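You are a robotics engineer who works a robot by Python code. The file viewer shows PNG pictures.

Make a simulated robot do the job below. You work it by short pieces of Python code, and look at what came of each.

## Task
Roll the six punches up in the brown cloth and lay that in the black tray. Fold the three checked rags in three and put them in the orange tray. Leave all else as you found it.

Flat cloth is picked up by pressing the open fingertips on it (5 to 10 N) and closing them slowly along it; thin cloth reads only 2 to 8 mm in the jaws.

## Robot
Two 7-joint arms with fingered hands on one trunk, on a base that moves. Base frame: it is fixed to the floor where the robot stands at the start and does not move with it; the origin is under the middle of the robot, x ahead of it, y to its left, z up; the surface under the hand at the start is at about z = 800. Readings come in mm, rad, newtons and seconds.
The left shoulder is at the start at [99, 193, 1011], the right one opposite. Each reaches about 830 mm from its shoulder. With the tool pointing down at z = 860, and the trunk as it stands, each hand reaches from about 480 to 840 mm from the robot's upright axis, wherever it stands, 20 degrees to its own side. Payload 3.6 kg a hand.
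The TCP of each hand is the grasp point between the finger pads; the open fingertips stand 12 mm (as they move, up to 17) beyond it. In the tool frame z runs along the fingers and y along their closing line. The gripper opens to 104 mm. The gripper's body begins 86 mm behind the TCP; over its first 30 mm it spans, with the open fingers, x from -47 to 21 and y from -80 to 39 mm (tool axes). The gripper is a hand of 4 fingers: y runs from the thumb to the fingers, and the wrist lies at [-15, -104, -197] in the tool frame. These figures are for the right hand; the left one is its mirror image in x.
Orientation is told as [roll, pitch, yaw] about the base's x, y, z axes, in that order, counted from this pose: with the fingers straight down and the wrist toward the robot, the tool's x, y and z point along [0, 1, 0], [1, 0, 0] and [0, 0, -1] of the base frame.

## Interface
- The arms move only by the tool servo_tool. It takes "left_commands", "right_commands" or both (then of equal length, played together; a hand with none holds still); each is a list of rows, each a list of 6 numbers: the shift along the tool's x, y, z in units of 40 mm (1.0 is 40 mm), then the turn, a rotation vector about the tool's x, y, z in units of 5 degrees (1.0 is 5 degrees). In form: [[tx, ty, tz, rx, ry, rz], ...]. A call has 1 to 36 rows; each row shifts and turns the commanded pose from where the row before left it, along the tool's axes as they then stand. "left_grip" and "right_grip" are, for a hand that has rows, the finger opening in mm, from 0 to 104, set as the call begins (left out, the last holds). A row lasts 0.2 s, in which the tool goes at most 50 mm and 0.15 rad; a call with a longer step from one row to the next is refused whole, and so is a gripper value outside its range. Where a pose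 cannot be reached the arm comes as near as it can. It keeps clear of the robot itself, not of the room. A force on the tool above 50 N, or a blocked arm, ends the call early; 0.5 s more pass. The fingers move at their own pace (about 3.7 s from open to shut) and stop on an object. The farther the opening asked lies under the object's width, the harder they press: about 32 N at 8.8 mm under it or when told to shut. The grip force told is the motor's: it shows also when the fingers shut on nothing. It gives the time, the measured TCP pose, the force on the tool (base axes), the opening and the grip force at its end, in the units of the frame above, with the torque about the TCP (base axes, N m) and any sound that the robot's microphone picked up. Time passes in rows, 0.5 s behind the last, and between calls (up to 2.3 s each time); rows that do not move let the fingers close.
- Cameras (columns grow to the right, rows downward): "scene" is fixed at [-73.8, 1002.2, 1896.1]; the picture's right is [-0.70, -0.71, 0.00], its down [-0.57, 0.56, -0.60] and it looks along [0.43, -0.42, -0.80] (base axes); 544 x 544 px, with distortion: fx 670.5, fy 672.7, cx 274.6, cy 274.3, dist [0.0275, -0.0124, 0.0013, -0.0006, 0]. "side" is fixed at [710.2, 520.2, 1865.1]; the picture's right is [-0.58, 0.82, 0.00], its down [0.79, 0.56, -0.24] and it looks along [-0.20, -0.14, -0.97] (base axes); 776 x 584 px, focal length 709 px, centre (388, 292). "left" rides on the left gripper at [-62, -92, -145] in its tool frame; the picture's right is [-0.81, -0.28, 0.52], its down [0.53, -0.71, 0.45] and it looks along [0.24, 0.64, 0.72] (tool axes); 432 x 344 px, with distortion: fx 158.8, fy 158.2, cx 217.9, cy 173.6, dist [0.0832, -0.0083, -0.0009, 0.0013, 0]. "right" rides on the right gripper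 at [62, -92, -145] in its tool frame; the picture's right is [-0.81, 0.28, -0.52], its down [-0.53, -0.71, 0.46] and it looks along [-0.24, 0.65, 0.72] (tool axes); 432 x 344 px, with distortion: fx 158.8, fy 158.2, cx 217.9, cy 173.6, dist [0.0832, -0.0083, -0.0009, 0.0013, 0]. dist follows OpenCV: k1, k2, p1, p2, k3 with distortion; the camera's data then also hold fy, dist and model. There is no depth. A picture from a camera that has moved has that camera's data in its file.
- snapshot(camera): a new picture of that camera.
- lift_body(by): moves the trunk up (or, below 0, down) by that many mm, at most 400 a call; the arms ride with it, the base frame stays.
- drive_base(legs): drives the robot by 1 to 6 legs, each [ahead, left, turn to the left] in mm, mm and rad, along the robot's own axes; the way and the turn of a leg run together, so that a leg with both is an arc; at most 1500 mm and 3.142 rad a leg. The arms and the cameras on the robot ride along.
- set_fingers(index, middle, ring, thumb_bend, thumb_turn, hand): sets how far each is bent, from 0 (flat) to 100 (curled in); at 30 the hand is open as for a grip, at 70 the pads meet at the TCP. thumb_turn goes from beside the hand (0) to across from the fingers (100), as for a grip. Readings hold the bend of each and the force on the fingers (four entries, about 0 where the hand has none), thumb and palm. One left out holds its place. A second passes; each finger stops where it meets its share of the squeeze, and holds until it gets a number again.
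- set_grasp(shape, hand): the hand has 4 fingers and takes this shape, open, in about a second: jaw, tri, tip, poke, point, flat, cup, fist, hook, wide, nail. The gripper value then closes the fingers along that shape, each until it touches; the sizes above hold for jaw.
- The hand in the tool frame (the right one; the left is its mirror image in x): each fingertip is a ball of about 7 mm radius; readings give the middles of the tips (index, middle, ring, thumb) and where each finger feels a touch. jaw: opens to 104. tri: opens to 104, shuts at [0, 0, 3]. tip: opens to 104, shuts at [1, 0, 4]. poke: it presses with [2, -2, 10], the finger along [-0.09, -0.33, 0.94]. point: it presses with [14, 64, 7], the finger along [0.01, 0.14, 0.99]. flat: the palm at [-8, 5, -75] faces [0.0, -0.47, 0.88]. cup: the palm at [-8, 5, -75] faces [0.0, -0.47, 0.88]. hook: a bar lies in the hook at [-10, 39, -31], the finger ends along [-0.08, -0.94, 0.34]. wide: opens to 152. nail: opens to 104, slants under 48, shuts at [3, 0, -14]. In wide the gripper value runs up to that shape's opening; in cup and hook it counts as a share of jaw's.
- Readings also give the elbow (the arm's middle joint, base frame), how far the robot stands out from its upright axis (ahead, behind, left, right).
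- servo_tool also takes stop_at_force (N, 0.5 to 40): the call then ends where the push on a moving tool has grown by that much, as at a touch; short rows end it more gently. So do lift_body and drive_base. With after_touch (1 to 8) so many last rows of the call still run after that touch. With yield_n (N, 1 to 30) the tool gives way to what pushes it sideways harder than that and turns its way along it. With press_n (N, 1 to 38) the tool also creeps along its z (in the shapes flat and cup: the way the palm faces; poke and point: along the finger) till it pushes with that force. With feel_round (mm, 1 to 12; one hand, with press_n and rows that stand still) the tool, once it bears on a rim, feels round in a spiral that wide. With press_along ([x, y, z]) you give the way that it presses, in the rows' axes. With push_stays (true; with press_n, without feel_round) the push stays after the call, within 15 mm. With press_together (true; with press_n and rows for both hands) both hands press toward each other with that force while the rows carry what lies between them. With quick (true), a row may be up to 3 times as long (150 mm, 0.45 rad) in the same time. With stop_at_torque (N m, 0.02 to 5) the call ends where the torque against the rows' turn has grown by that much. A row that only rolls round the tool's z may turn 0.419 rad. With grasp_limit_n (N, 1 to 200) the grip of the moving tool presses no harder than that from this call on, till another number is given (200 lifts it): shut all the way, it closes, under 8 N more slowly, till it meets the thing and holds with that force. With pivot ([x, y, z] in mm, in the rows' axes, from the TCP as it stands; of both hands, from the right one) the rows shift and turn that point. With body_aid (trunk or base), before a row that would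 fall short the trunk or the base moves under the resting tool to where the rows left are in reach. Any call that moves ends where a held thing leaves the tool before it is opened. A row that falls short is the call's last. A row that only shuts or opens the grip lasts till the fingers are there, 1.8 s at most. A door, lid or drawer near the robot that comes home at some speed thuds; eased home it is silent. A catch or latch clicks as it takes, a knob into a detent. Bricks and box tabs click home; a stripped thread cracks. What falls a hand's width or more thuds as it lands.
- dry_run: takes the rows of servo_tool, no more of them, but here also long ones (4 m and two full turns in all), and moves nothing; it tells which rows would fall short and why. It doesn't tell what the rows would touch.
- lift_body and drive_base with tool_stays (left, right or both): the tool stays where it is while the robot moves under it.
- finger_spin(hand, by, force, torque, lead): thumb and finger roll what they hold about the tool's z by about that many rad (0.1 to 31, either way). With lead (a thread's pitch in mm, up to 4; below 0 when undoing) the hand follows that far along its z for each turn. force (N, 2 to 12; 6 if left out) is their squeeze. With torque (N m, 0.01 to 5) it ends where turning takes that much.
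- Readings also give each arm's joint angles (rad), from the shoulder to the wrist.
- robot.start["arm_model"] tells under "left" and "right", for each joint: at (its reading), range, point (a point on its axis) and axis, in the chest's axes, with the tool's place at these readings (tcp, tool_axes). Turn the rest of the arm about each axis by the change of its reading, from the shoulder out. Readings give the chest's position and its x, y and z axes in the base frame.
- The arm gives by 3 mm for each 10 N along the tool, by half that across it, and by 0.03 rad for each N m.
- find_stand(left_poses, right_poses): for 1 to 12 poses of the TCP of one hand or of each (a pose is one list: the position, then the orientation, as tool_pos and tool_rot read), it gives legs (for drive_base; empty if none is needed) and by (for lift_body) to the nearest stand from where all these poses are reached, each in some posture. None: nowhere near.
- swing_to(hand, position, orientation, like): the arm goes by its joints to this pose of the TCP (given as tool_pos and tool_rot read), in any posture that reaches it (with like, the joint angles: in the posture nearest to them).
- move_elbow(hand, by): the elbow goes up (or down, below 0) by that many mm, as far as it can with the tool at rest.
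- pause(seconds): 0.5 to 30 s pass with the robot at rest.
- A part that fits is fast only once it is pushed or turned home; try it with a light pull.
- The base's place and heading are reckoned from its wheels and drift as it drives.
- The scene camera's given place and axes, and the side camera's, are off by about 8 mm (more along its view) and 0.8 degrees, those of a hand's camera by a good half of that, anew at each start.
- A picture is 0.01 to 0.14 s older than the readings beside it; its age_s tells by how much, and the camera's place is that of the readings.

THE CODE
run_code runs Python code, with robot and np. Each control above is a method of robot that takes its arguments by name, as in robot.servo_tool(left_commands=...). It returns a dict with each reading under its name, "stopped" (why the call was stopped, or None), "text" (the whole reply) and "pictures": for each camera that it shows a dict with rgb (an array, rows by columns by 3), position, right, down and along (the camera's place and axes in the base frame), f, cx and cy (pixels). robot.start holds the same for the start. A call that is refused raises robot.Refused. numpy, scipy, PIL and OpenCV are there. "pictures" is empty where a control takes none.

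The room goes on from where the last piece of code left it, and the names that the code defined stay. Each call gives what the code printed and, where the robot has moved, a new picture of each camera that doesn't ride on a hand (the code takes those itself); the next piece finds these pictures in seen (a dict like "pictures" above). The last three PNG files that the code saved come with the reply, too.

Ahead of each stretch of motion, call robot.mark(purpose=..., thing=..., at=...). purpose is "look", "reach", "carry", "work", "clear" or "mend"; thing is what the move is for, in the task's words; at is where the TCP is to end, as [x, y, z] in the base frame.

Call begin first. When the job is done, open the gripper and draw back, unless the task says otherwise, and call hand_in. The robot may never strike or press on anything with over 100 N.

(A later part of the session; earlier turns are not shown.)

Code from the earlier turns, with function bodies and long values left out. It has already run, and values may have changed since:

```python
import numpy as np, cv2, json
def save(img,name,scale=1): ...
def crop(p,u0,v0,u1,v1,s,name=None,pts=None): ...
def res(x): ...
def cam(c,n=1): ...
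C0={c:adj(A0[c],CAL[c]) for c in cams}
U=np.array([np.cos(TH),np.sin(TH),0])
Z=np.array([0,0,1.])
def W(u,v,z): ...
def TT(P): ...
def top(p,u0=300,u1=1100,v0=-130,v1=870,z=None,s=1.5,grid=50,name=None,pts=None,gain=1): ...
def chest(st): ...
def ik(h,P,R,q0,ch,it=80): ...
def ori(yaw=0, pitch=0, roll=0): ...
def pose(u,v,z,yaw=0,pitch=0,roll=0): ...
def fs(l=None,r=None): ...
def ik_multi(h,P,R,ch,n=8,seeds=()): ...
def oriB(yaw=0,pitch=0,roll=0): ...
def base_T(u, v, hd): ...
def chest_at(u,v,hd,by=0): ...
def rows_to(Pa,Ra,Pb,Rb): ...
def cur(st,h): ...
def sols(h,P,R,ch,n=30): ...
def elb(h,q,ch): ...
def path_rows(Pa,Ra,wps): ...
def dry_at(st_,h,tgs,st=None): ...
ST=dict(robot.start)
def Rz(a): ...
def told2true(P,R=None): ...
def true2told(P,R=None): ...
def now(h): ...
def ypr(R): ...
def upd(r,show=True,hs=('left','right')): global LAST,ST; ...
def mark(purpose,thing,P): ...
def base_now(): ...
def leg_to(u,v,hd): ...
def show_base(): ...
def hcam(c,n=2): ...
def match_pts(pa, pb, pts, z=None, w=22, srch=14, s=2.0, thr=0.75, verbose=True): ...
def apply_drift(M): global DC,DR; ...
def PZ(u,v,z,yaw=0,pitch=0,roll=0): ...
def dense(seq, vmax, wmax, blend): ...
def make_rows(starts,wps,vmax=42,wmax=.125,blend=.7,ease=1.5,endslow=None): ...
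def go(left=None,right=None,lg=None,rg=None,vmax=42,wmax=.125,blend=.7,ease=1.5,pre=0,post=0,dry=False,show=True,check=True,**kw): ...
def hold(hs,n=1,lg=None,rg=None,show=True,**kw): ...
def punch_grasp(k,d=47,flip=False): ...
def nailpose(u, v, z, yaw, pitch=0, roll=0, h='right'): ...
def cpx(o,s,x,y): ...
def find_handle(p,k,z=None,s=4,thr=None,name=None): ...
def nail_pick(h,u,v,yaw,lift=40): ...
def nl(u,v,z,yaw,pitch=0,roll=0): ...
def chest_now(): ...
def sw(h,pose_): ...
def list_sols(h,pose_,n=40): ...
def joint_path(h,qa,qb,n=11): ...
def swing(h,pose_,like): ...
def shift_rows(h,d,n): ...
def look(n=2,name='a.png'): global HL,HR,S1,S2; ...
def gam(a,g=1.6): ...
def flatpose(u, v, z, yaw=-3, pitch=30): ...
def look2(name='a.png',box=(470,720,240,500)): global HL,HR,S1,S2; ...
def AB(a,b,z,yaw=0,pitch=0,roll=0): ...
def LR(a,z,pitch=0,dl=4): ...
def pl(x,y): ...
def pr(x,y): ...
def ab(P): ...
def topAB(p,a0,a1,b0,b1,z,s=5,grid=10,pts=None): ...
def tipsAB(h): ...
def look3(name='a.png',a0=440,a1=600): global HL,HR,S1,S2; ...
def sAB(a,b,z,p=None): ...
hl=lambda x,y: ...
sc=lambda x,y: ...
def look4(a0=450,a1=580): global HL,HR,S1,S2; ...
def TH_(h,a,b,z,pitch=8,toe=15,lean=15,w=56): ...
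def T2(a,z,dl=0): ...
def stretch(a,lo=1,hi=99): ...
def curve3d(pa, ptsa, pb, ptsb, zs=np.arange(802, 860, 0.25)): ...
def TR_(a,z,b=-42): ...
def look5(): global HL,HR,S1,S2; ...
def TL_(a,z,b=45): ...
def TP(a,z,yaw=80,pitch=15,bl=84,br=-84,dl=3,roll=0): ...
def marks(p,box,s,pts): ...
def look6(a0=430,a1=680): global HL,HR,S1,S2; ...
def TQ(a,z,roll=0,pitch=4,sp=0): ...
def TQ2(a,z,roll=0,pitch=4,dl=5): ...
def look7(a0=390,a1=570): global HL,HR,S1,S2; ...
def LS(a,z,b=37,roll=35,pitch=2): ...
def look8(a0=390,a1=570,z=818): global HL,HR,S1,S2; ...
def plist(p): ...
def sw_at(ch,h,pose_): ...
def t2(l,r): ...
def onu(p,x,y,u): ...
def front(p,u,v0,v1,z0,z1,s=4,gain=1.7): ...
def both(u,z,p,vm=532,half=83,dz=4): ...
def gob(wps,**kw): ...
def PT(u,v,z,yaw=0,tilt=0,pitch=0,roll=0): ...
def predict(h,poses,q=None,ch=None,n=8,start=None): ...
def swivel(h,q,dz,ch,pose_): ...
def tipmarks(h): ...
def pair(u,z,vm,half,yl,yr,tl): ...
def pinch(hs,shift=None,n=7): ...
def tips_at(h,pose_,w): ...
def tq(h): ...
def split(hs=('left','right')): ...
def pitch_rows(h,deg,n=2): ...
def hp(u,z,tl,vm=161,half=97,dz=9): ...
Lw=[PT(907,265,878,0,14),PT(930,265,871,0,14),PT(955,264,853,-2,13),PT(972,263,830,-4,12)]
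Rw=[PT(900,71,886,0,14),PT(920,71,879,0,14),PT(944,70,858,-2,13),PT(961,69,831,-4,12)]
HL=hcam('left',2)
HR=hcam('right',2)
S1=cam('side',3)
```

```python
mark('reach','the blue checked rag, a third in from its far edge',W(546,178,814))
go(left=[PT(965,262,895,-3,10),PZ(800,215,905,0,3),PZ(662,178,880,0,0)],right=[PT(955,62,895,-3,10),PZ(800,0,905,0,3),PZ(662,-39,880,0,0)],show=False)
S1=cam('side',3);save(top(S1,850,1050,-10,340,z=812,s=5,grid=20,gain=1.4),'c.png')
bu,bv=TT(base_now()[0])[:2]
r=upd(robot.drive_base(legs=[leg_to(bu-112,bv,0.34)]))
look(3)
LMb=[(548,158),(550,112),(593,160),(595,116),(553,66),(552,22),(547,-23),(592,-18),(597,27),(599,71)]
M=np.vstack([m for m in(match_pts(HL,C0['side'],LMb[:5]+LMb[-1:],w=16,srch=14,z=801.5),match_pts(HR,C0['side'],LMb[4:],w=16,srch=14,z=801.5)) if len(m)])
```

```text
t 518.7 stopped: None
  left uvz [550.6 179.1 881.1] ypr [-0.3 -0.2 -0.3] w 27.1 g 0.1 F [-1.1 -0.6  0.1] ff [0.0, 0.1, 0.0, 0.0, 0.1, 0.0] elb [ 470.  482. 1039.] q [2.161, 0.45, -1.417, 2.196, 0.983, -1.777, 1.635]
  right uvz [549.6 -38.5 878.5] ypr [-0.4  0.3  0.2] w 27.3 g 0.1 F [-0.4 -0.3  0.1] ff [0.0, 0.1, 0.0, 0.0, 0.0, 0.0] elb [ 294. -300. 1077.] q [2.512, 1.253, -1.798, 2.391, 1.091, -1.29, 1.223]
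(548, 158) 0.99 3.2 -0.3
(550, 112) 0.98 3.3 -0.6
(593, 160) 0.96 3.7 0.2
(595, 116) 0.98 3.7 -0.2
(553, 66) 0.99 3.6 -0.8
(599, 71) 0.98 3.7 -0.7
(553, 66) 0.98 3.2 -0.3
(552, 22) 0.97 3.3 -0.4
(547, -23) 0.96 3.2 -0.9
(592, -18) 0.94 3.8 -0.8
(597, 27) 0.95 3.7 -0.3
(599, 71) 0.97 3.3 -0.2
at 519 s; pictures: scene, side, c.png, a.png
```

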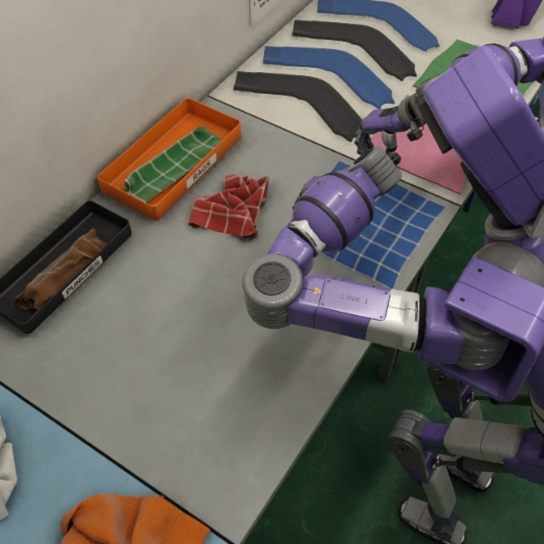

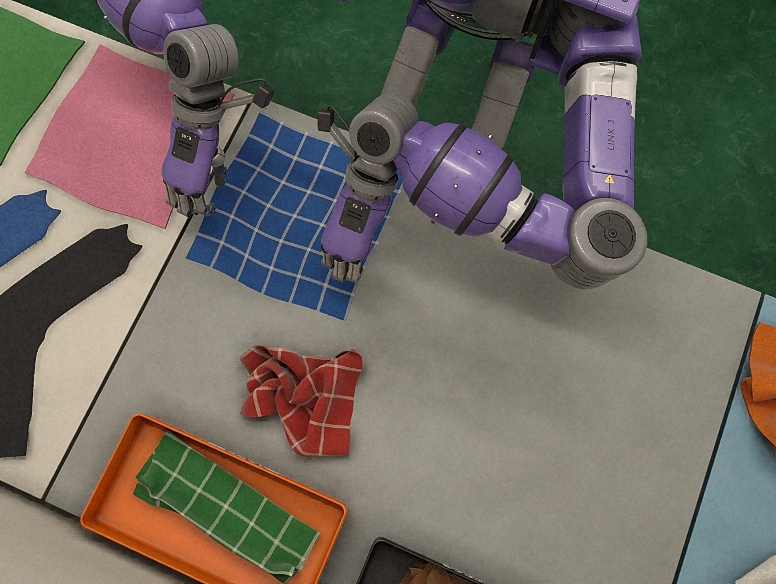

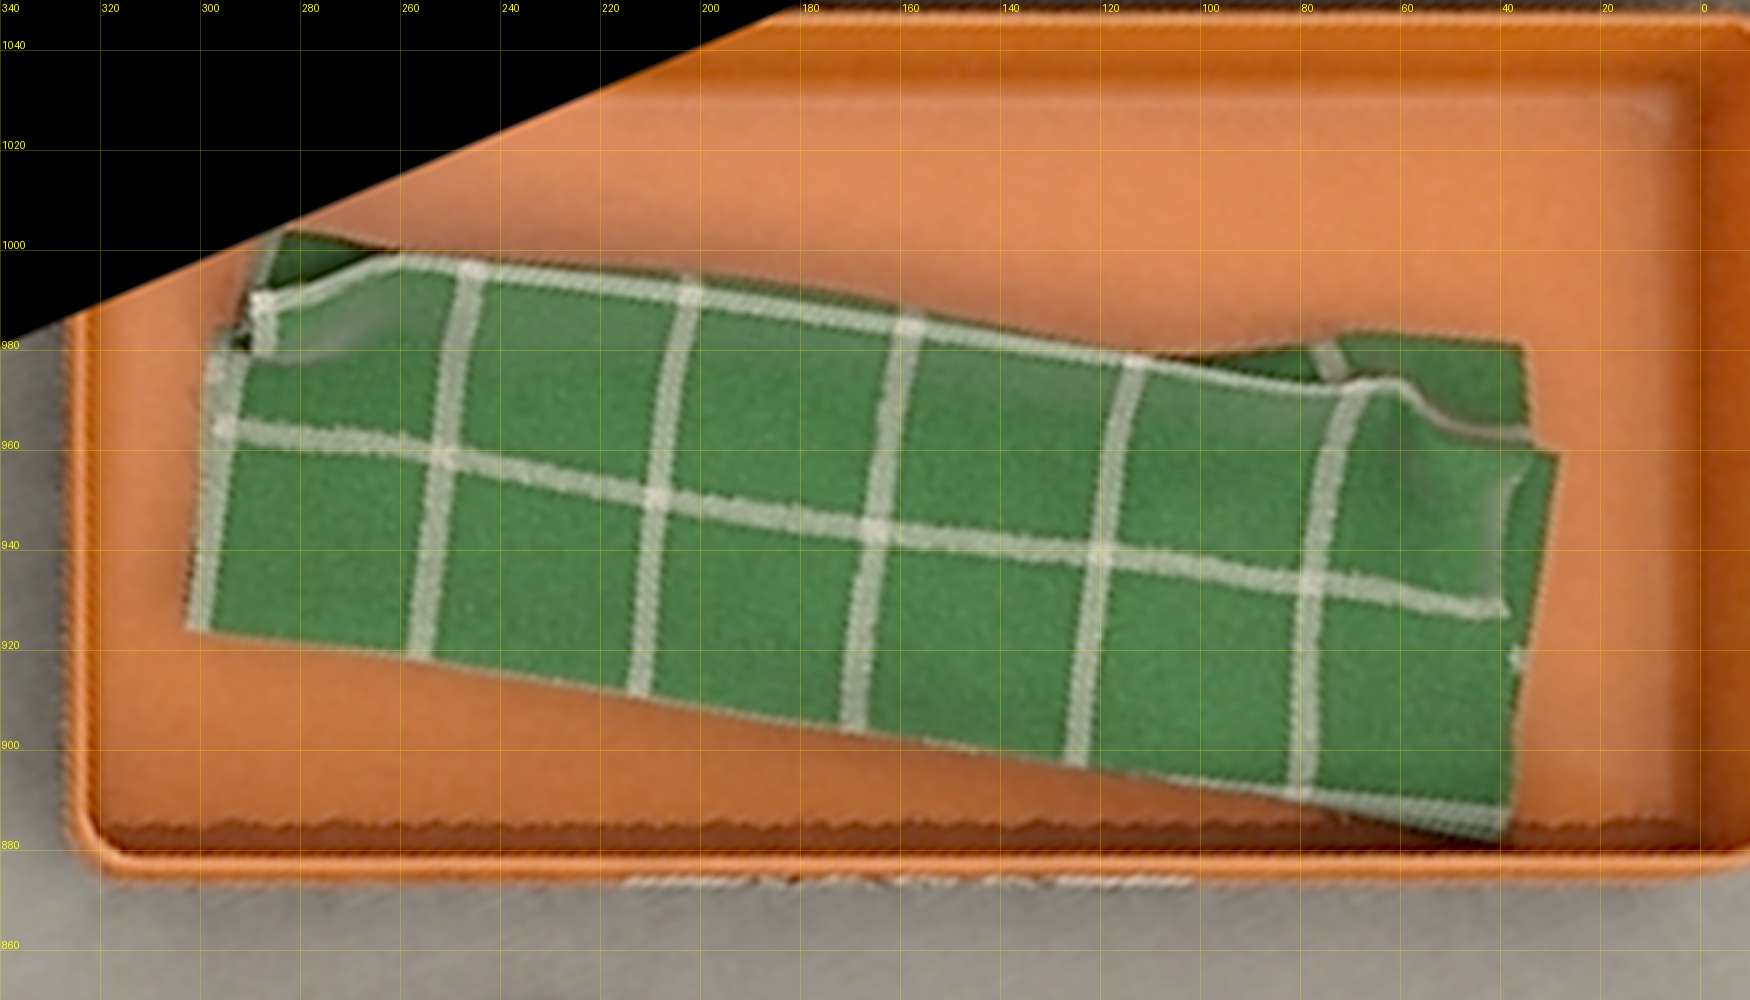

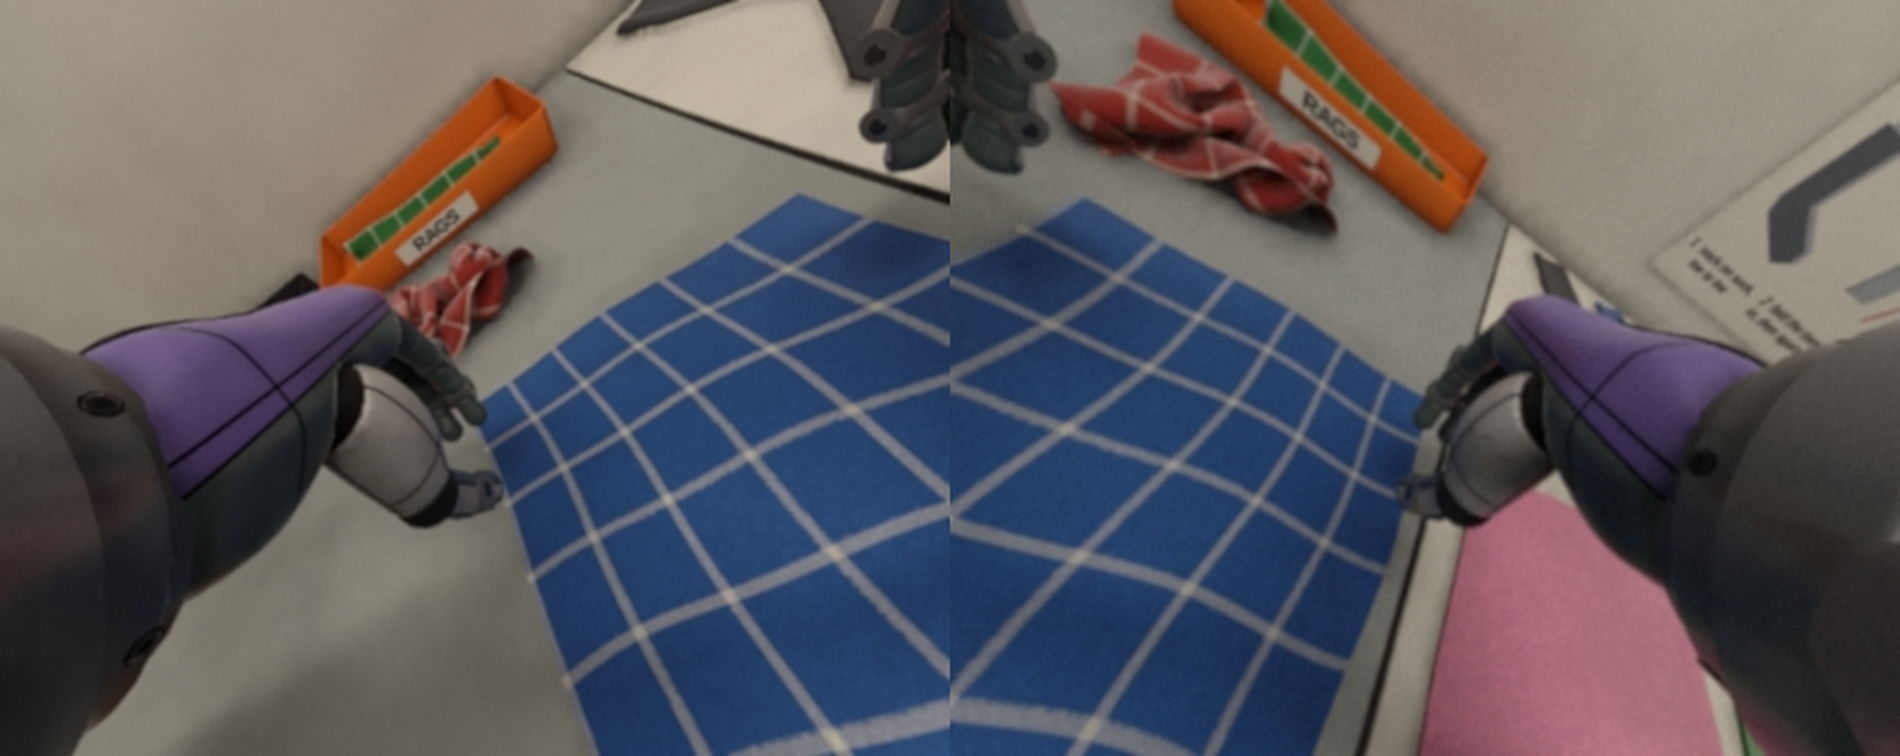

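```python
apply_drift(M)
go(left=[PZ(546,178,819,0,0)],right=[PZ(547,-39,819,0,0)],lg=48,rg=48,vmax=16,post=2)
T0={h:tq(h) for h in('left','right')};F0={h:ST[h+'_wrist_force'][2] for h in('left','right')}
hold(['left','right'],7,press_n=8)
split()
```

```text
fit [-3.4688e+00  4.4790e-01 -7.0000e-04] res [-0.2  0.2 -0.1 -0.1  0.3  0.6  0.3  0.2  0.1 -0.3  0.2 -0.3 -0.3  0.2
 -0.2  0.  -0.3 -0.5  0.3 -0.4  0.2  0.1 -0.2  0.2 -0.1]
t 520.3 stopped: None
  left uvz [545.7 177.6 818.4] ypr [ 0.1 -0.  -0.1] w 47.5 g 0.1 F [-1.1 -0.5  0.2] ff [0.1, 0.0, 0.1, 0.1, 0.0, 0.0] elb [ 464.  482. 1005.] q [2.058, 0.447, -1.541, 2.197, 0.813, -1.716, 1.686]
  right uvz [546.7 -38.6 818.7] ypr [ 0.1 -0.2 -0.1] w 46.8 g 0.0 F [-0.2 -0.4 -0.1] ff [0.0, 0.1, 0.1, 0.0, 0.0, 0.0] elb [ 294. -299. 1056.] q [2.353, 1.246, -1.861, 2.384, 0.887, -1.204, 1.286]
  extra {'left_mean force': [-0.84, -0.77, 0.03], 'right_mean force': [0.0, -0.36, -0.16], "left joints allow a turn about the tool's z of": [4.363, -1.396], "right joints allow a turn about the tool's z of": [1.745, -4.014]}
t 522.2 stopped: None
  left uvz [546.  177.7 812.5] ypr [ 0.2  0.3 -0.1] w 47.5 g 0.1 F [-1.4  0.1  8.9] ff [0.1, 0.0, 0.0, 0.0, 0.2, 0.0] elb [ 464.  481. 1001.] q [2.044, 0.449, -1.552, 2.192, 0.791, -1.709, 1.688]
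  right uvz [547.1 -38.5 813. ] ypr [ 0.1  0.1 -0.1] w 46.6 g 0.1 F [-1.1 -1.6  8.9] ff [0.1, 0.0, 0.1, 0.0, 0.1, 0.0] elb [ 296. -299. 1053.] q [2.332, 1.243, -1.864, 2.379, 0.859, -1.196, 1.297]
  extra {'left_mean force': [-1.1, -0.58, 5.9], 'left_touch': [None, None, None, [-4.6, -35.6, 12.1]], 'right_mean force': [-0.28, -1.19, 5.95], "left joints allow a turn about the tool's z of": [4.363, -1.396], "right joints allow a turn about the tool's z of": [1.745, -4.014]}
left F 8.7 centre of load (tool x,y) 6.1 -1.1 tips [[-6.2, 31.2, 3.6], [11.0, 30.3, 4.1], [27.8, 30.9, -0.3], [-0.2, -32.2, 3.0]] [0.1, 0.0, 0.0, 0.0, 0.2, 0.0]
right F 9.0 centre of load (tool x,y) 1.1 5.9 tips [[6.4, 31.6, 4.1], [-10.8, 30.6, 4.2], [-26.6, 31.8, -0.4], [-0.5, -32.3, 3.1]] [0.1, 0.0, 0.1, 0.0, 0.1, 0.0]
at 522 s; pictures: scene, side
```

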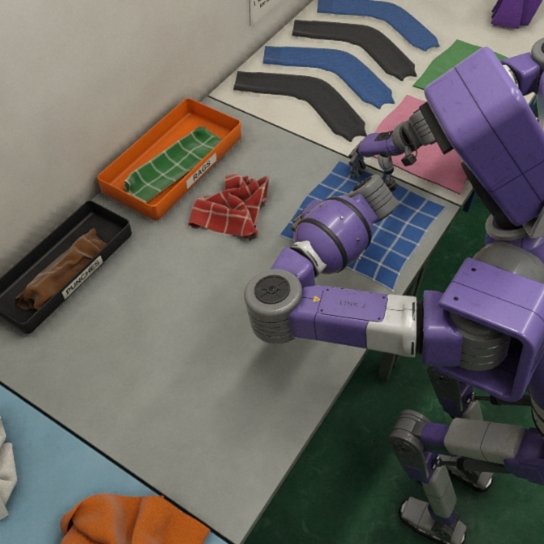

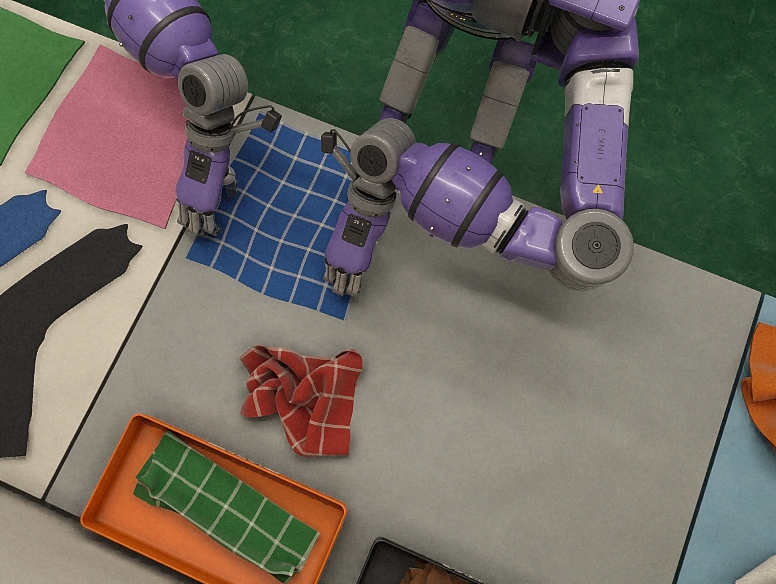

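```python
hold(['left','right'],12,lg=0,rg=0,press_n=7,grasp_limit_n=14)
print(ST['left_fingertips'],ST['right_fingertips'])
mark('carry','the blue checked rag, to the orange tray',W(982,258,835))
go(left=[PZ(548,177,850,0,0)],right=[PZ(548,-38,850,0,0)],vmax=12,post=1)
print(ST['left_fingertips'],ST['right_fingertips'])
look(2)
```

```text
t 527.0 stopped: None
  left uvz [546.  177.2 813. ] ypr [ 0.1  0.3 -0.3] w 0.0 g 13.5 F [-0.6 -2.4  8.9] ff [0.0, 0.0, 0.0, 0.0, 0.4, 0.0] elb [ 464.  482. 1001.] q [2.042, 0.449, -1.548, 2.196, 0.791, -1.71, 1.688]
  right uvz [546.7 -37.8 812. ] ypr [ 0.2  0.1 -0. ] w 0.0 g 14.0 F [-0.2  2.   5.9] ff [0.1, 0.0, 0.1, 0.1, 0.0, 0.0] elb [ 295. -298. 1052.] q [2.325, 1.244, -1.859, 2.381, 0.855, -1.194, 1.297]
  extra {'left_mean force': [0.09, -2.75, 6.75], 'left_touch': [None, None, None, [-3.0, -12.7, 12.6]], 'right_mean force': [-1.1, 1.28, 6.69], "left joints allow a turn about the tool's z of": [4.363, -1.396], "right joints allow a turn about the tool's z of": [1.745, -4.014]}
[[-8.9, 1.7, 3.7], [11.4, 2.0, 4.1], [28.1, -0.4, 0.1], [0.2, -8.4, 4.9]] [[3.1, -3.8, 1.5], [-11.4, -1.2, 3.5], [-27.2, -1.0, -0.3], [-3.9, -8.0, 0.7]]
t 528.2 stopped: stopped in row 5 (right hand): the held thing left the tool; the commanded pose is now the measured one
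  left uvz [547.9 177.9 842.5] ypr [ 0.2 -0.3  0.4] w 0.0 g 13.9 F [-1.  -0.6 -0.1] ff [0.0, 0.0, 0.0, 0.0, 0.1, 0.0] elb [ 466.  479. 1016.] q [2.087, 0.44, -1.482, 2.189, 0.878, -1.756, 1.656]
  right uvz [547.8 -39.  843. ] ypr [ 0.1 -0.1 -0.1] w 0.0 g 13.7 F [-0.5 -0.3 -0.3] ff [0.1, 0.1, 0.0, 0.0, 0.0, 0.0] elb [ 292. -300. 1061.] q [2.382, 1.253, -1.796, 2.384, 0.974, -1.246, 1.241]
  extra {"left joints allow a turn about the tool's z of": [4.363, -2.094], "right joints allow a turn about the tool's z of": [1.745, -4.014], 'stopped in row 5 (right hand)': 'the held thing left the tool; the commanded pose is now the measured one'}
[[-8.9, 1.7, 3.7], [11.4, 2.0, 4.1], [28.1, -0.4, 0.1], [0.2, -8.4, 4.9]] [[3.1, -3.8, 1.5], [-10.7, 0.1, 3.2], [-26.7, 0.2, -0.1], [-3.9, -8.0, 0.7]]
at 528 s; pictures: scene, side, a.png
```

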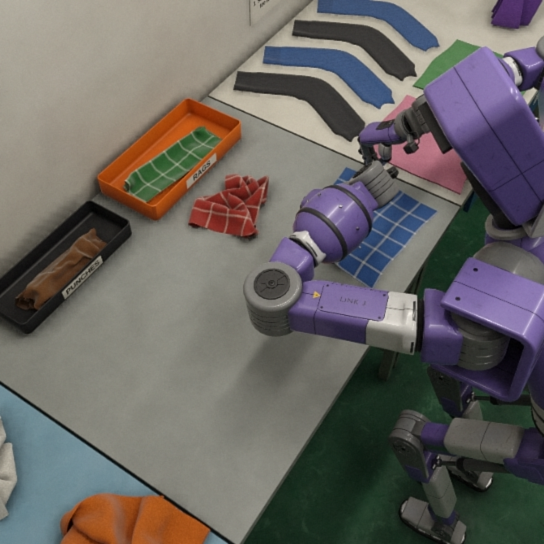

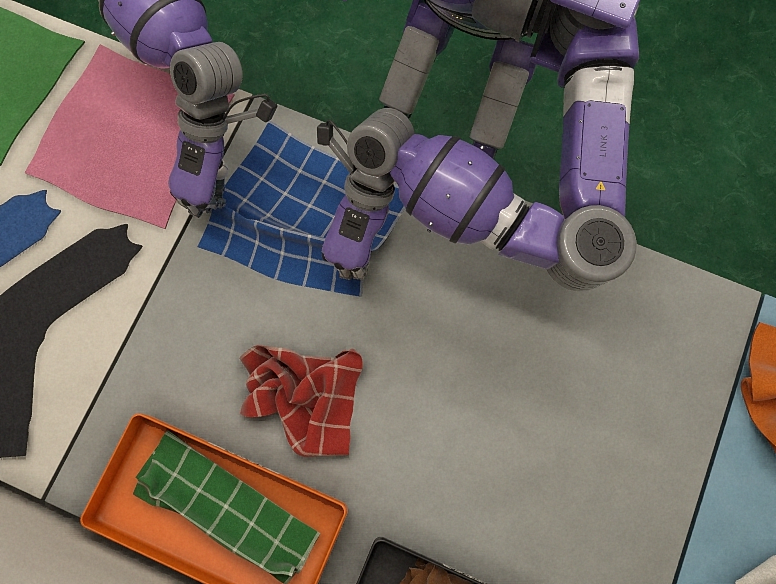

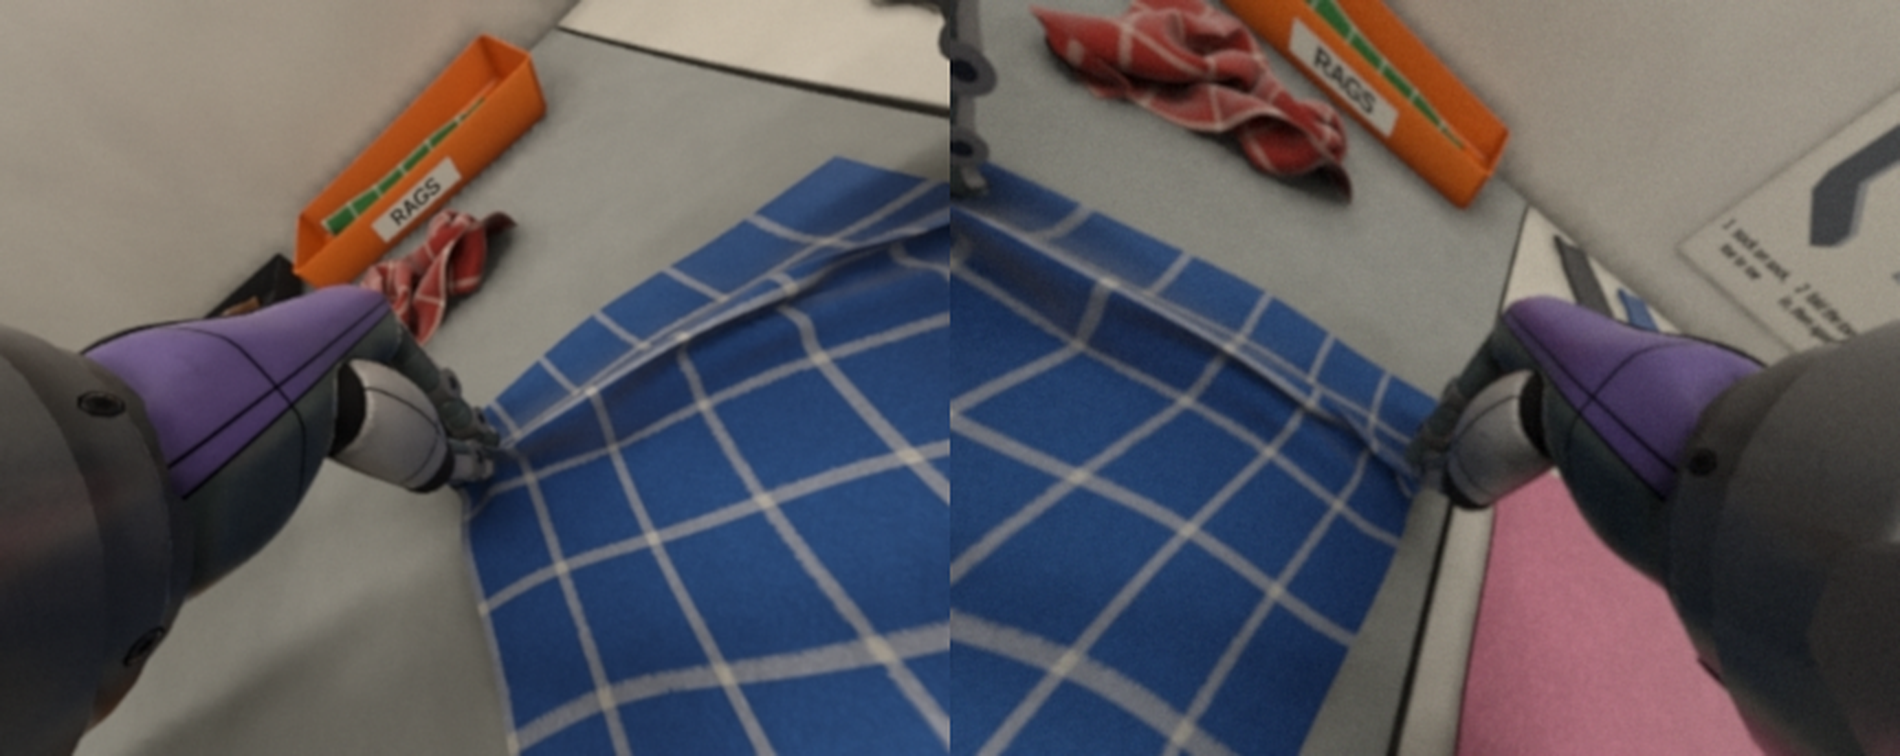

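```python
look(4)
print(t2((595,390),(1108,283)),t2((685,338),(1235,345)),t2((790,282),(1315,393)))
save(np.hstack([top(S1,470,630,-80,80,z=812,s=5.5,grid=10,gain=1.4),top(HR,470,630,-80,80,z=812,s=5.5,grid=10,gain=1.4)]),'a.png')
save(np.hstack([gam(crop(HL,330,60,432,160,8),1.5),gam(crop(HR,140,155,240,255,8),1.5)]),'b.png')
```

```text
(array([537., 111., 848.]), array([0.1, 0.1])) (array([545.,  67., 837.]), array([1.7, 1.7])) (array([545.,  26., 835.]), array([1.9, 1.9]))
at 528 s; pictures: a.png, b.png
```

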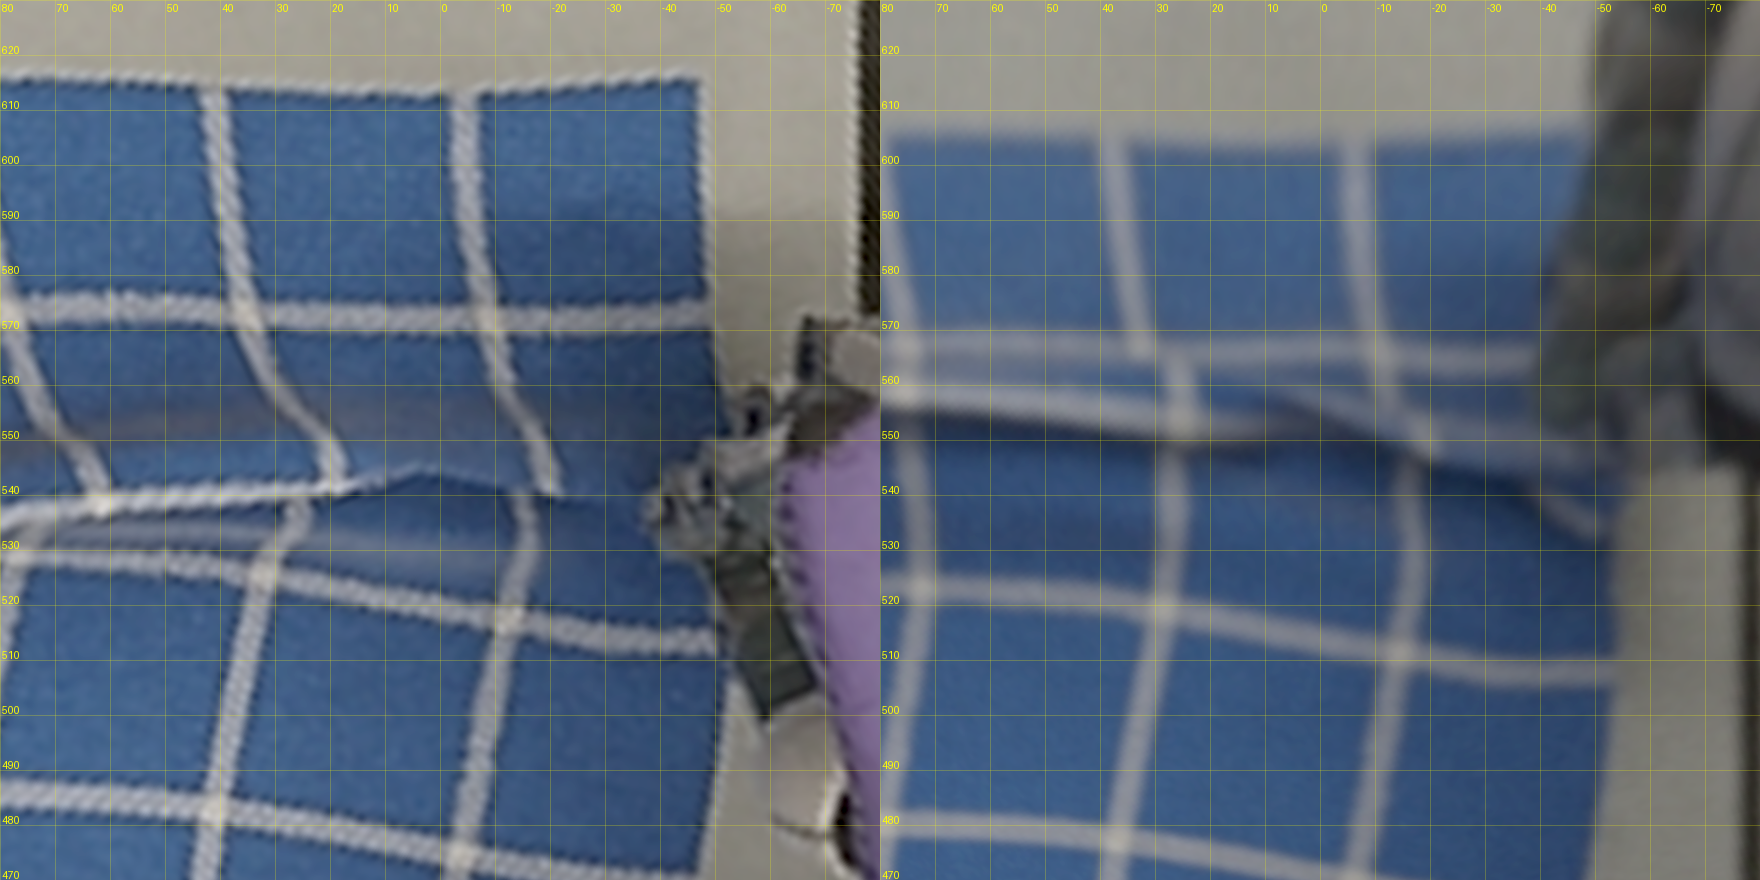

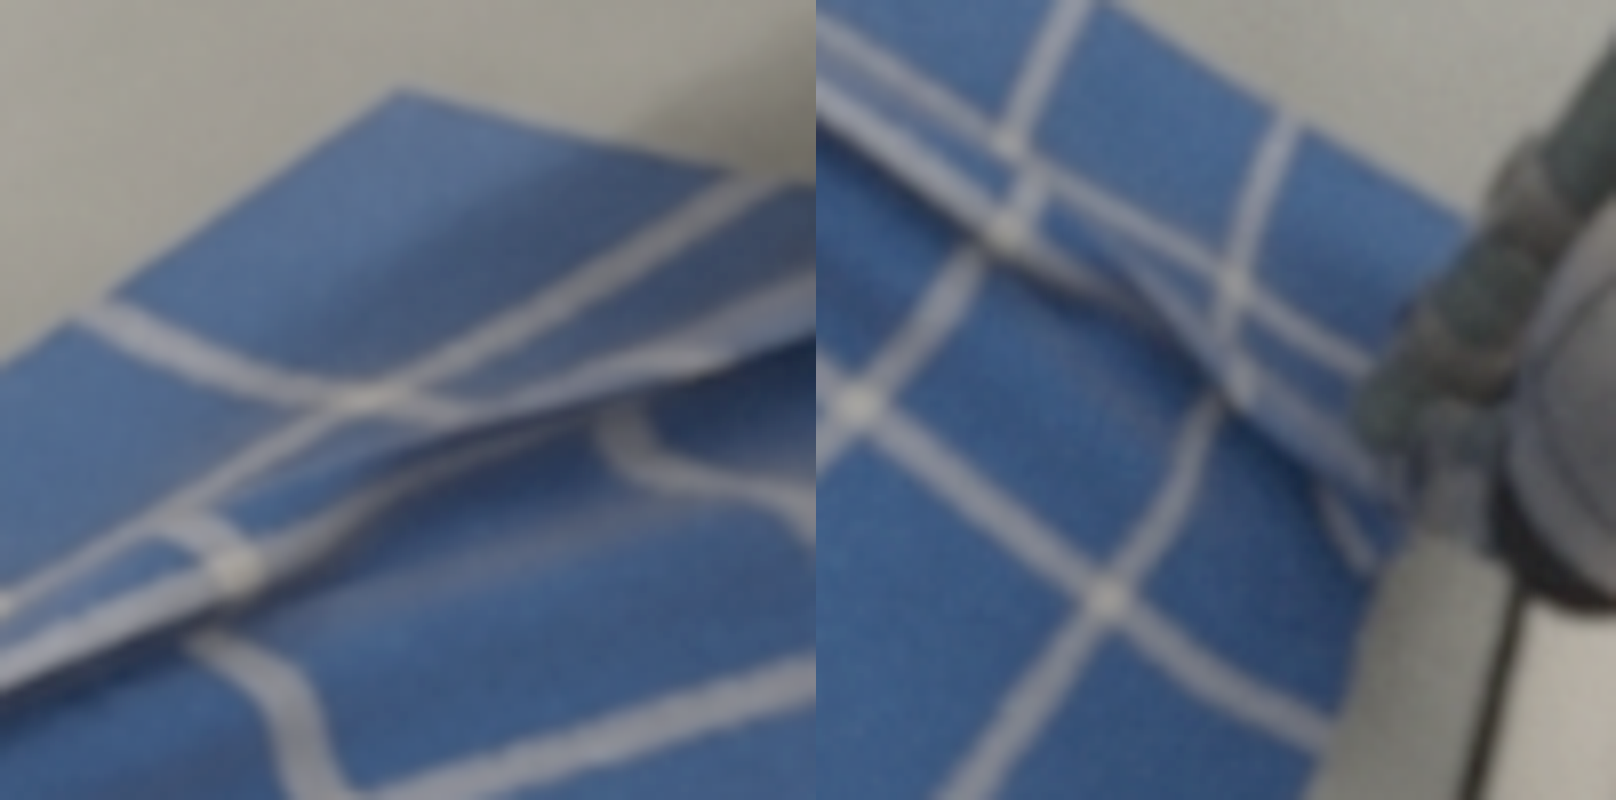

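```python
mark('mend','the right end of the fold in the blue rag',W(543,-26,814))
go(right=[PZ(546,-33,846,0,0.3),PZ(543,-26,838,0,.8)],rg=28,vmax=8,post=2,show=False)
go(right=[PZ(543,-26,817.5,0,.8)],vmax=12,show=False)
hold(['right'],5,press_n=8,show=False)
hold(['right'],8,rg=0,press_n=8,grasp_limit_n=14)
print(ST['right_fingertips'])
mark('carry','the blue checked rag, to the orange tray',W(982,258,835))
go(left=[PZ(548,177,848,0,0),PZ(550,175,875,0,0)],right=[PZ(546,-30,842,0,0),PZ(550,-32,872,0,0)],vmax=14,post=1)
print(ST['left_fingertips'],ST['right_fingertips'])
look(2)
```

```text
t 535.3 stopped: None
  right uvz [542.8 -25.3 812.7] ypr [0.1 0.8 0. ] w 0.4 g 13.5 F [-1.2  0.5  6.9] ff [0.1, 0.1, 0.0, 0.0, 0.1, 0.0] elb [ 304. -295. 1049.] q [2.283, 1.216, -1.817, 2.412, 0.822, -1.236, 1.347]
  extra {'left_mean force': [-0.85, -0.76, -0.1], 'right_mean force': [-1.44, -0.17, 7.87], "right joints allow a turn about the tool's z of": [1.745, -4.014]}
[[4.6, -1.9, 1.6], [-9.1, 0.8, 2.2], [-26.2, 0.0, -0.2], [-0.9, -15.9, 3.2]]
t 537.4 stopped: None
  left uvz [550.8 174.3 874.9] ypr [ 0.1 -0.1 -0.1] w 0.0 g 13.8 F [-1.4 -0.7  0.2] ff [0.0, 0.0, 0.0, 0.0, 0.1, 0.1] elb [ 468.  475. 1031.] q [2.133, 0.426, -1.414, 2.173, 0.951, -1.791, 1.632]
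  right uvz [550.3 -32.3 868.9] ypr [-0.  -0.   0.1] w 0.0 g 13.8 F [-0.1 -0.1 -0.2] ff [0.0, 0.0, 0.0, 0.1, 0.1, 0.0] elb [ 298. -297. 1066.] q [2.393, 1.232, -1.703, 2.379, 1.056, -1.306, 1.223]
  extra {"left joints allow a turn about the tool's z of": [4.189, -1.571], "right joints allow a turn about the tool's z of": [2.094, -4.014]}
[[-8.9, 1.7, 3.7], [11.4, 2.0, 4.1], [28.1, -0.4, 0.1], [0.2, -8.4, 4.9]] [[4.6, -1.9, 1.6], [-10.7, -1.1, 2.8], [-26.2, 0.0, -0.2], [-2.0, -15.7, 2.8]]
at 540 s; pictures: scene, side, a.png
```

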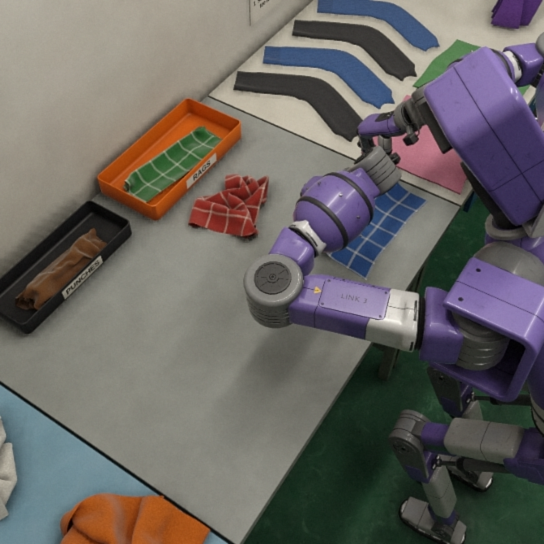

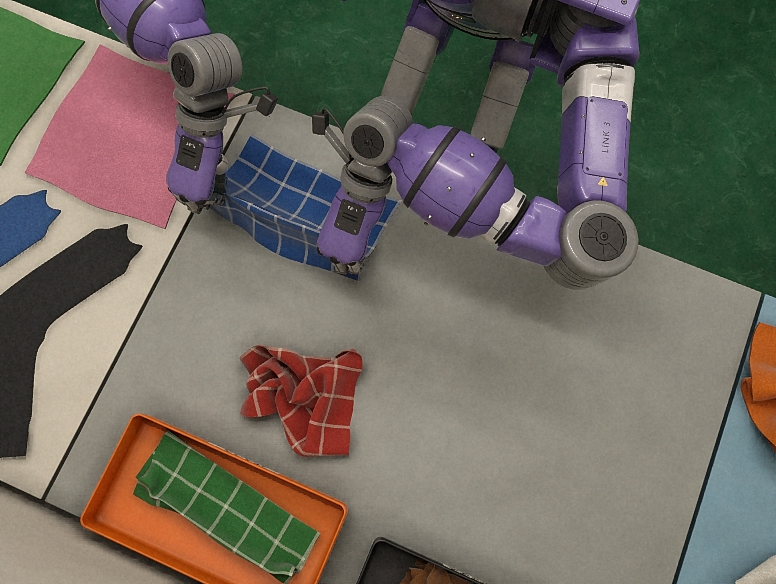

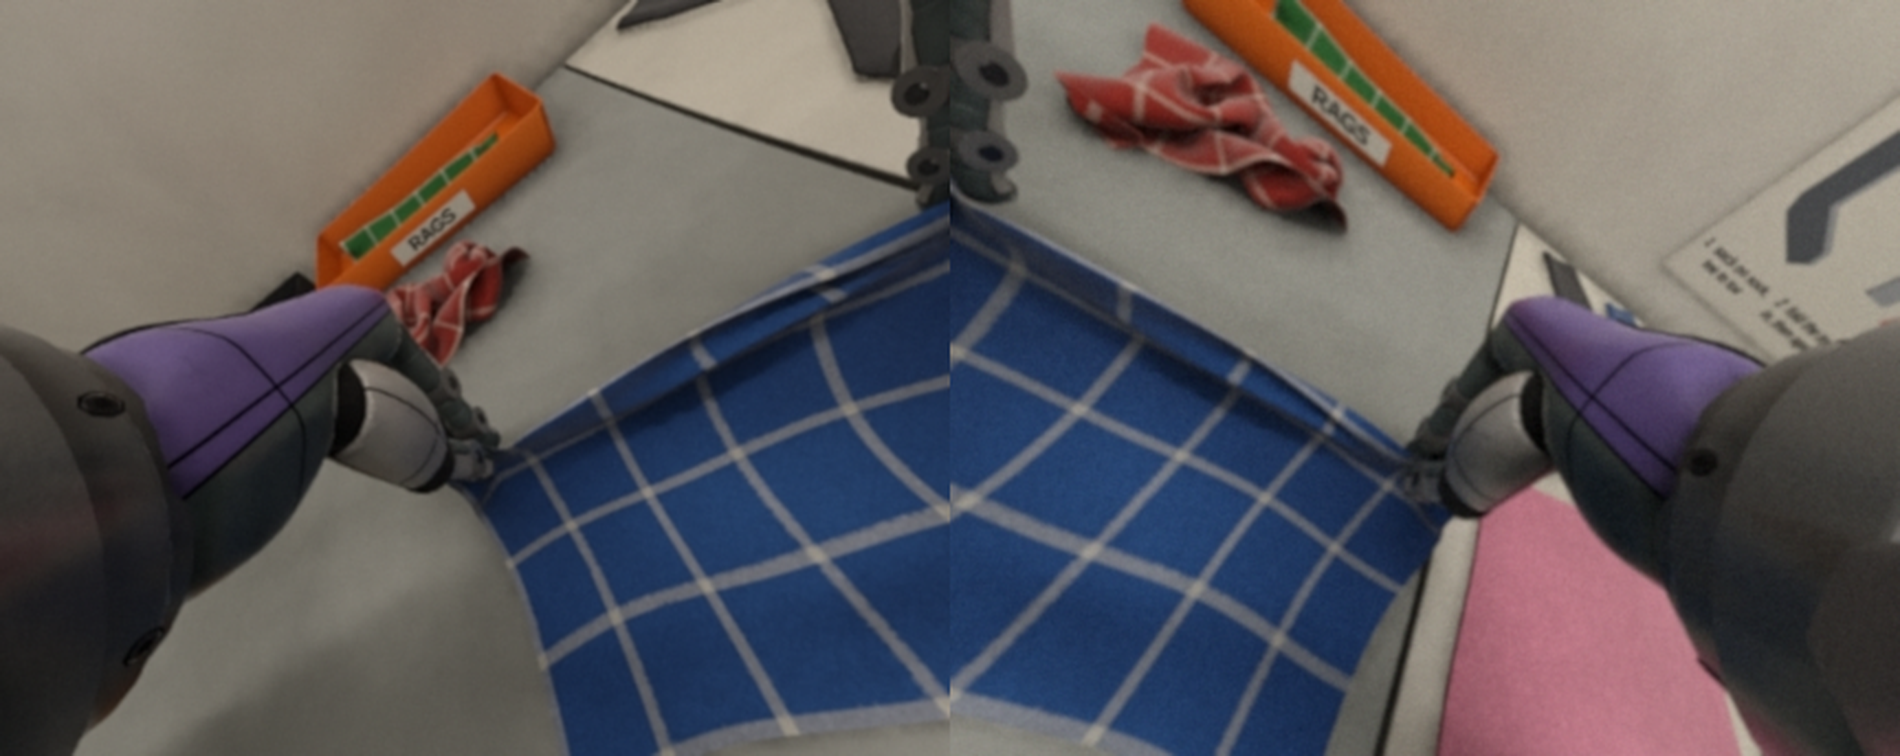

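```python
go(left=[PT(560,180,950,0,5),PT(690,255,1050,0,18)],right=[PT(560,-27,948,0,5),PT(690,48,1050,0,18)],vmax=30,ease=2,post=3)
look(2)
save(np.hstack([front(HL,685,0,310,830,1085,s=2.8),front(HR,685,0,310,830,1085,s=2.8)]),'b.png')
save(gam(crop(S1,160,220,420,400,5),1.3),'c.png')
```

```text
t 545.9 stopped: None
  left uvz [ 689.8  254.5 1050.7] ypr [-0.2 18.1  0.3] w 0.0 g 13.0 F [-1.4 -0.7 -0.2] ff [0.0, 0.0, 0.0, 0.1, 0.0, 0.0] elb [ 433.  529. 1121.] q [2.459, 0.613, -1.37, 1.861, 0.972, -1.527, 1.203]
  right uvz [ 689.7   47.9 1049.4] ypr [-0.2 18.   0.1] w 0.0 g 14.0 F [-1.  -0.2 -0.4] ff [0.0, 0.0, 0.1, 0.0, 0.0, 0.0] elb [ 389. -212. 1143.] q [2.62, 0.785, -1.578, 1.904, 1.082, -1.339, 1.176]
  extra {'left_mean force': [-1.18, -1.0, -0.15], 'right_mean force': [-0.76, -0.23, -0.27], "left joints allow a turn about the tool's z of": [2.618, -2.269], "right joints allow a turn about the tool's z of": [2.443, -2.618]}
at 547 s; pictures: scene, side, a.png, b.png, c.png
```

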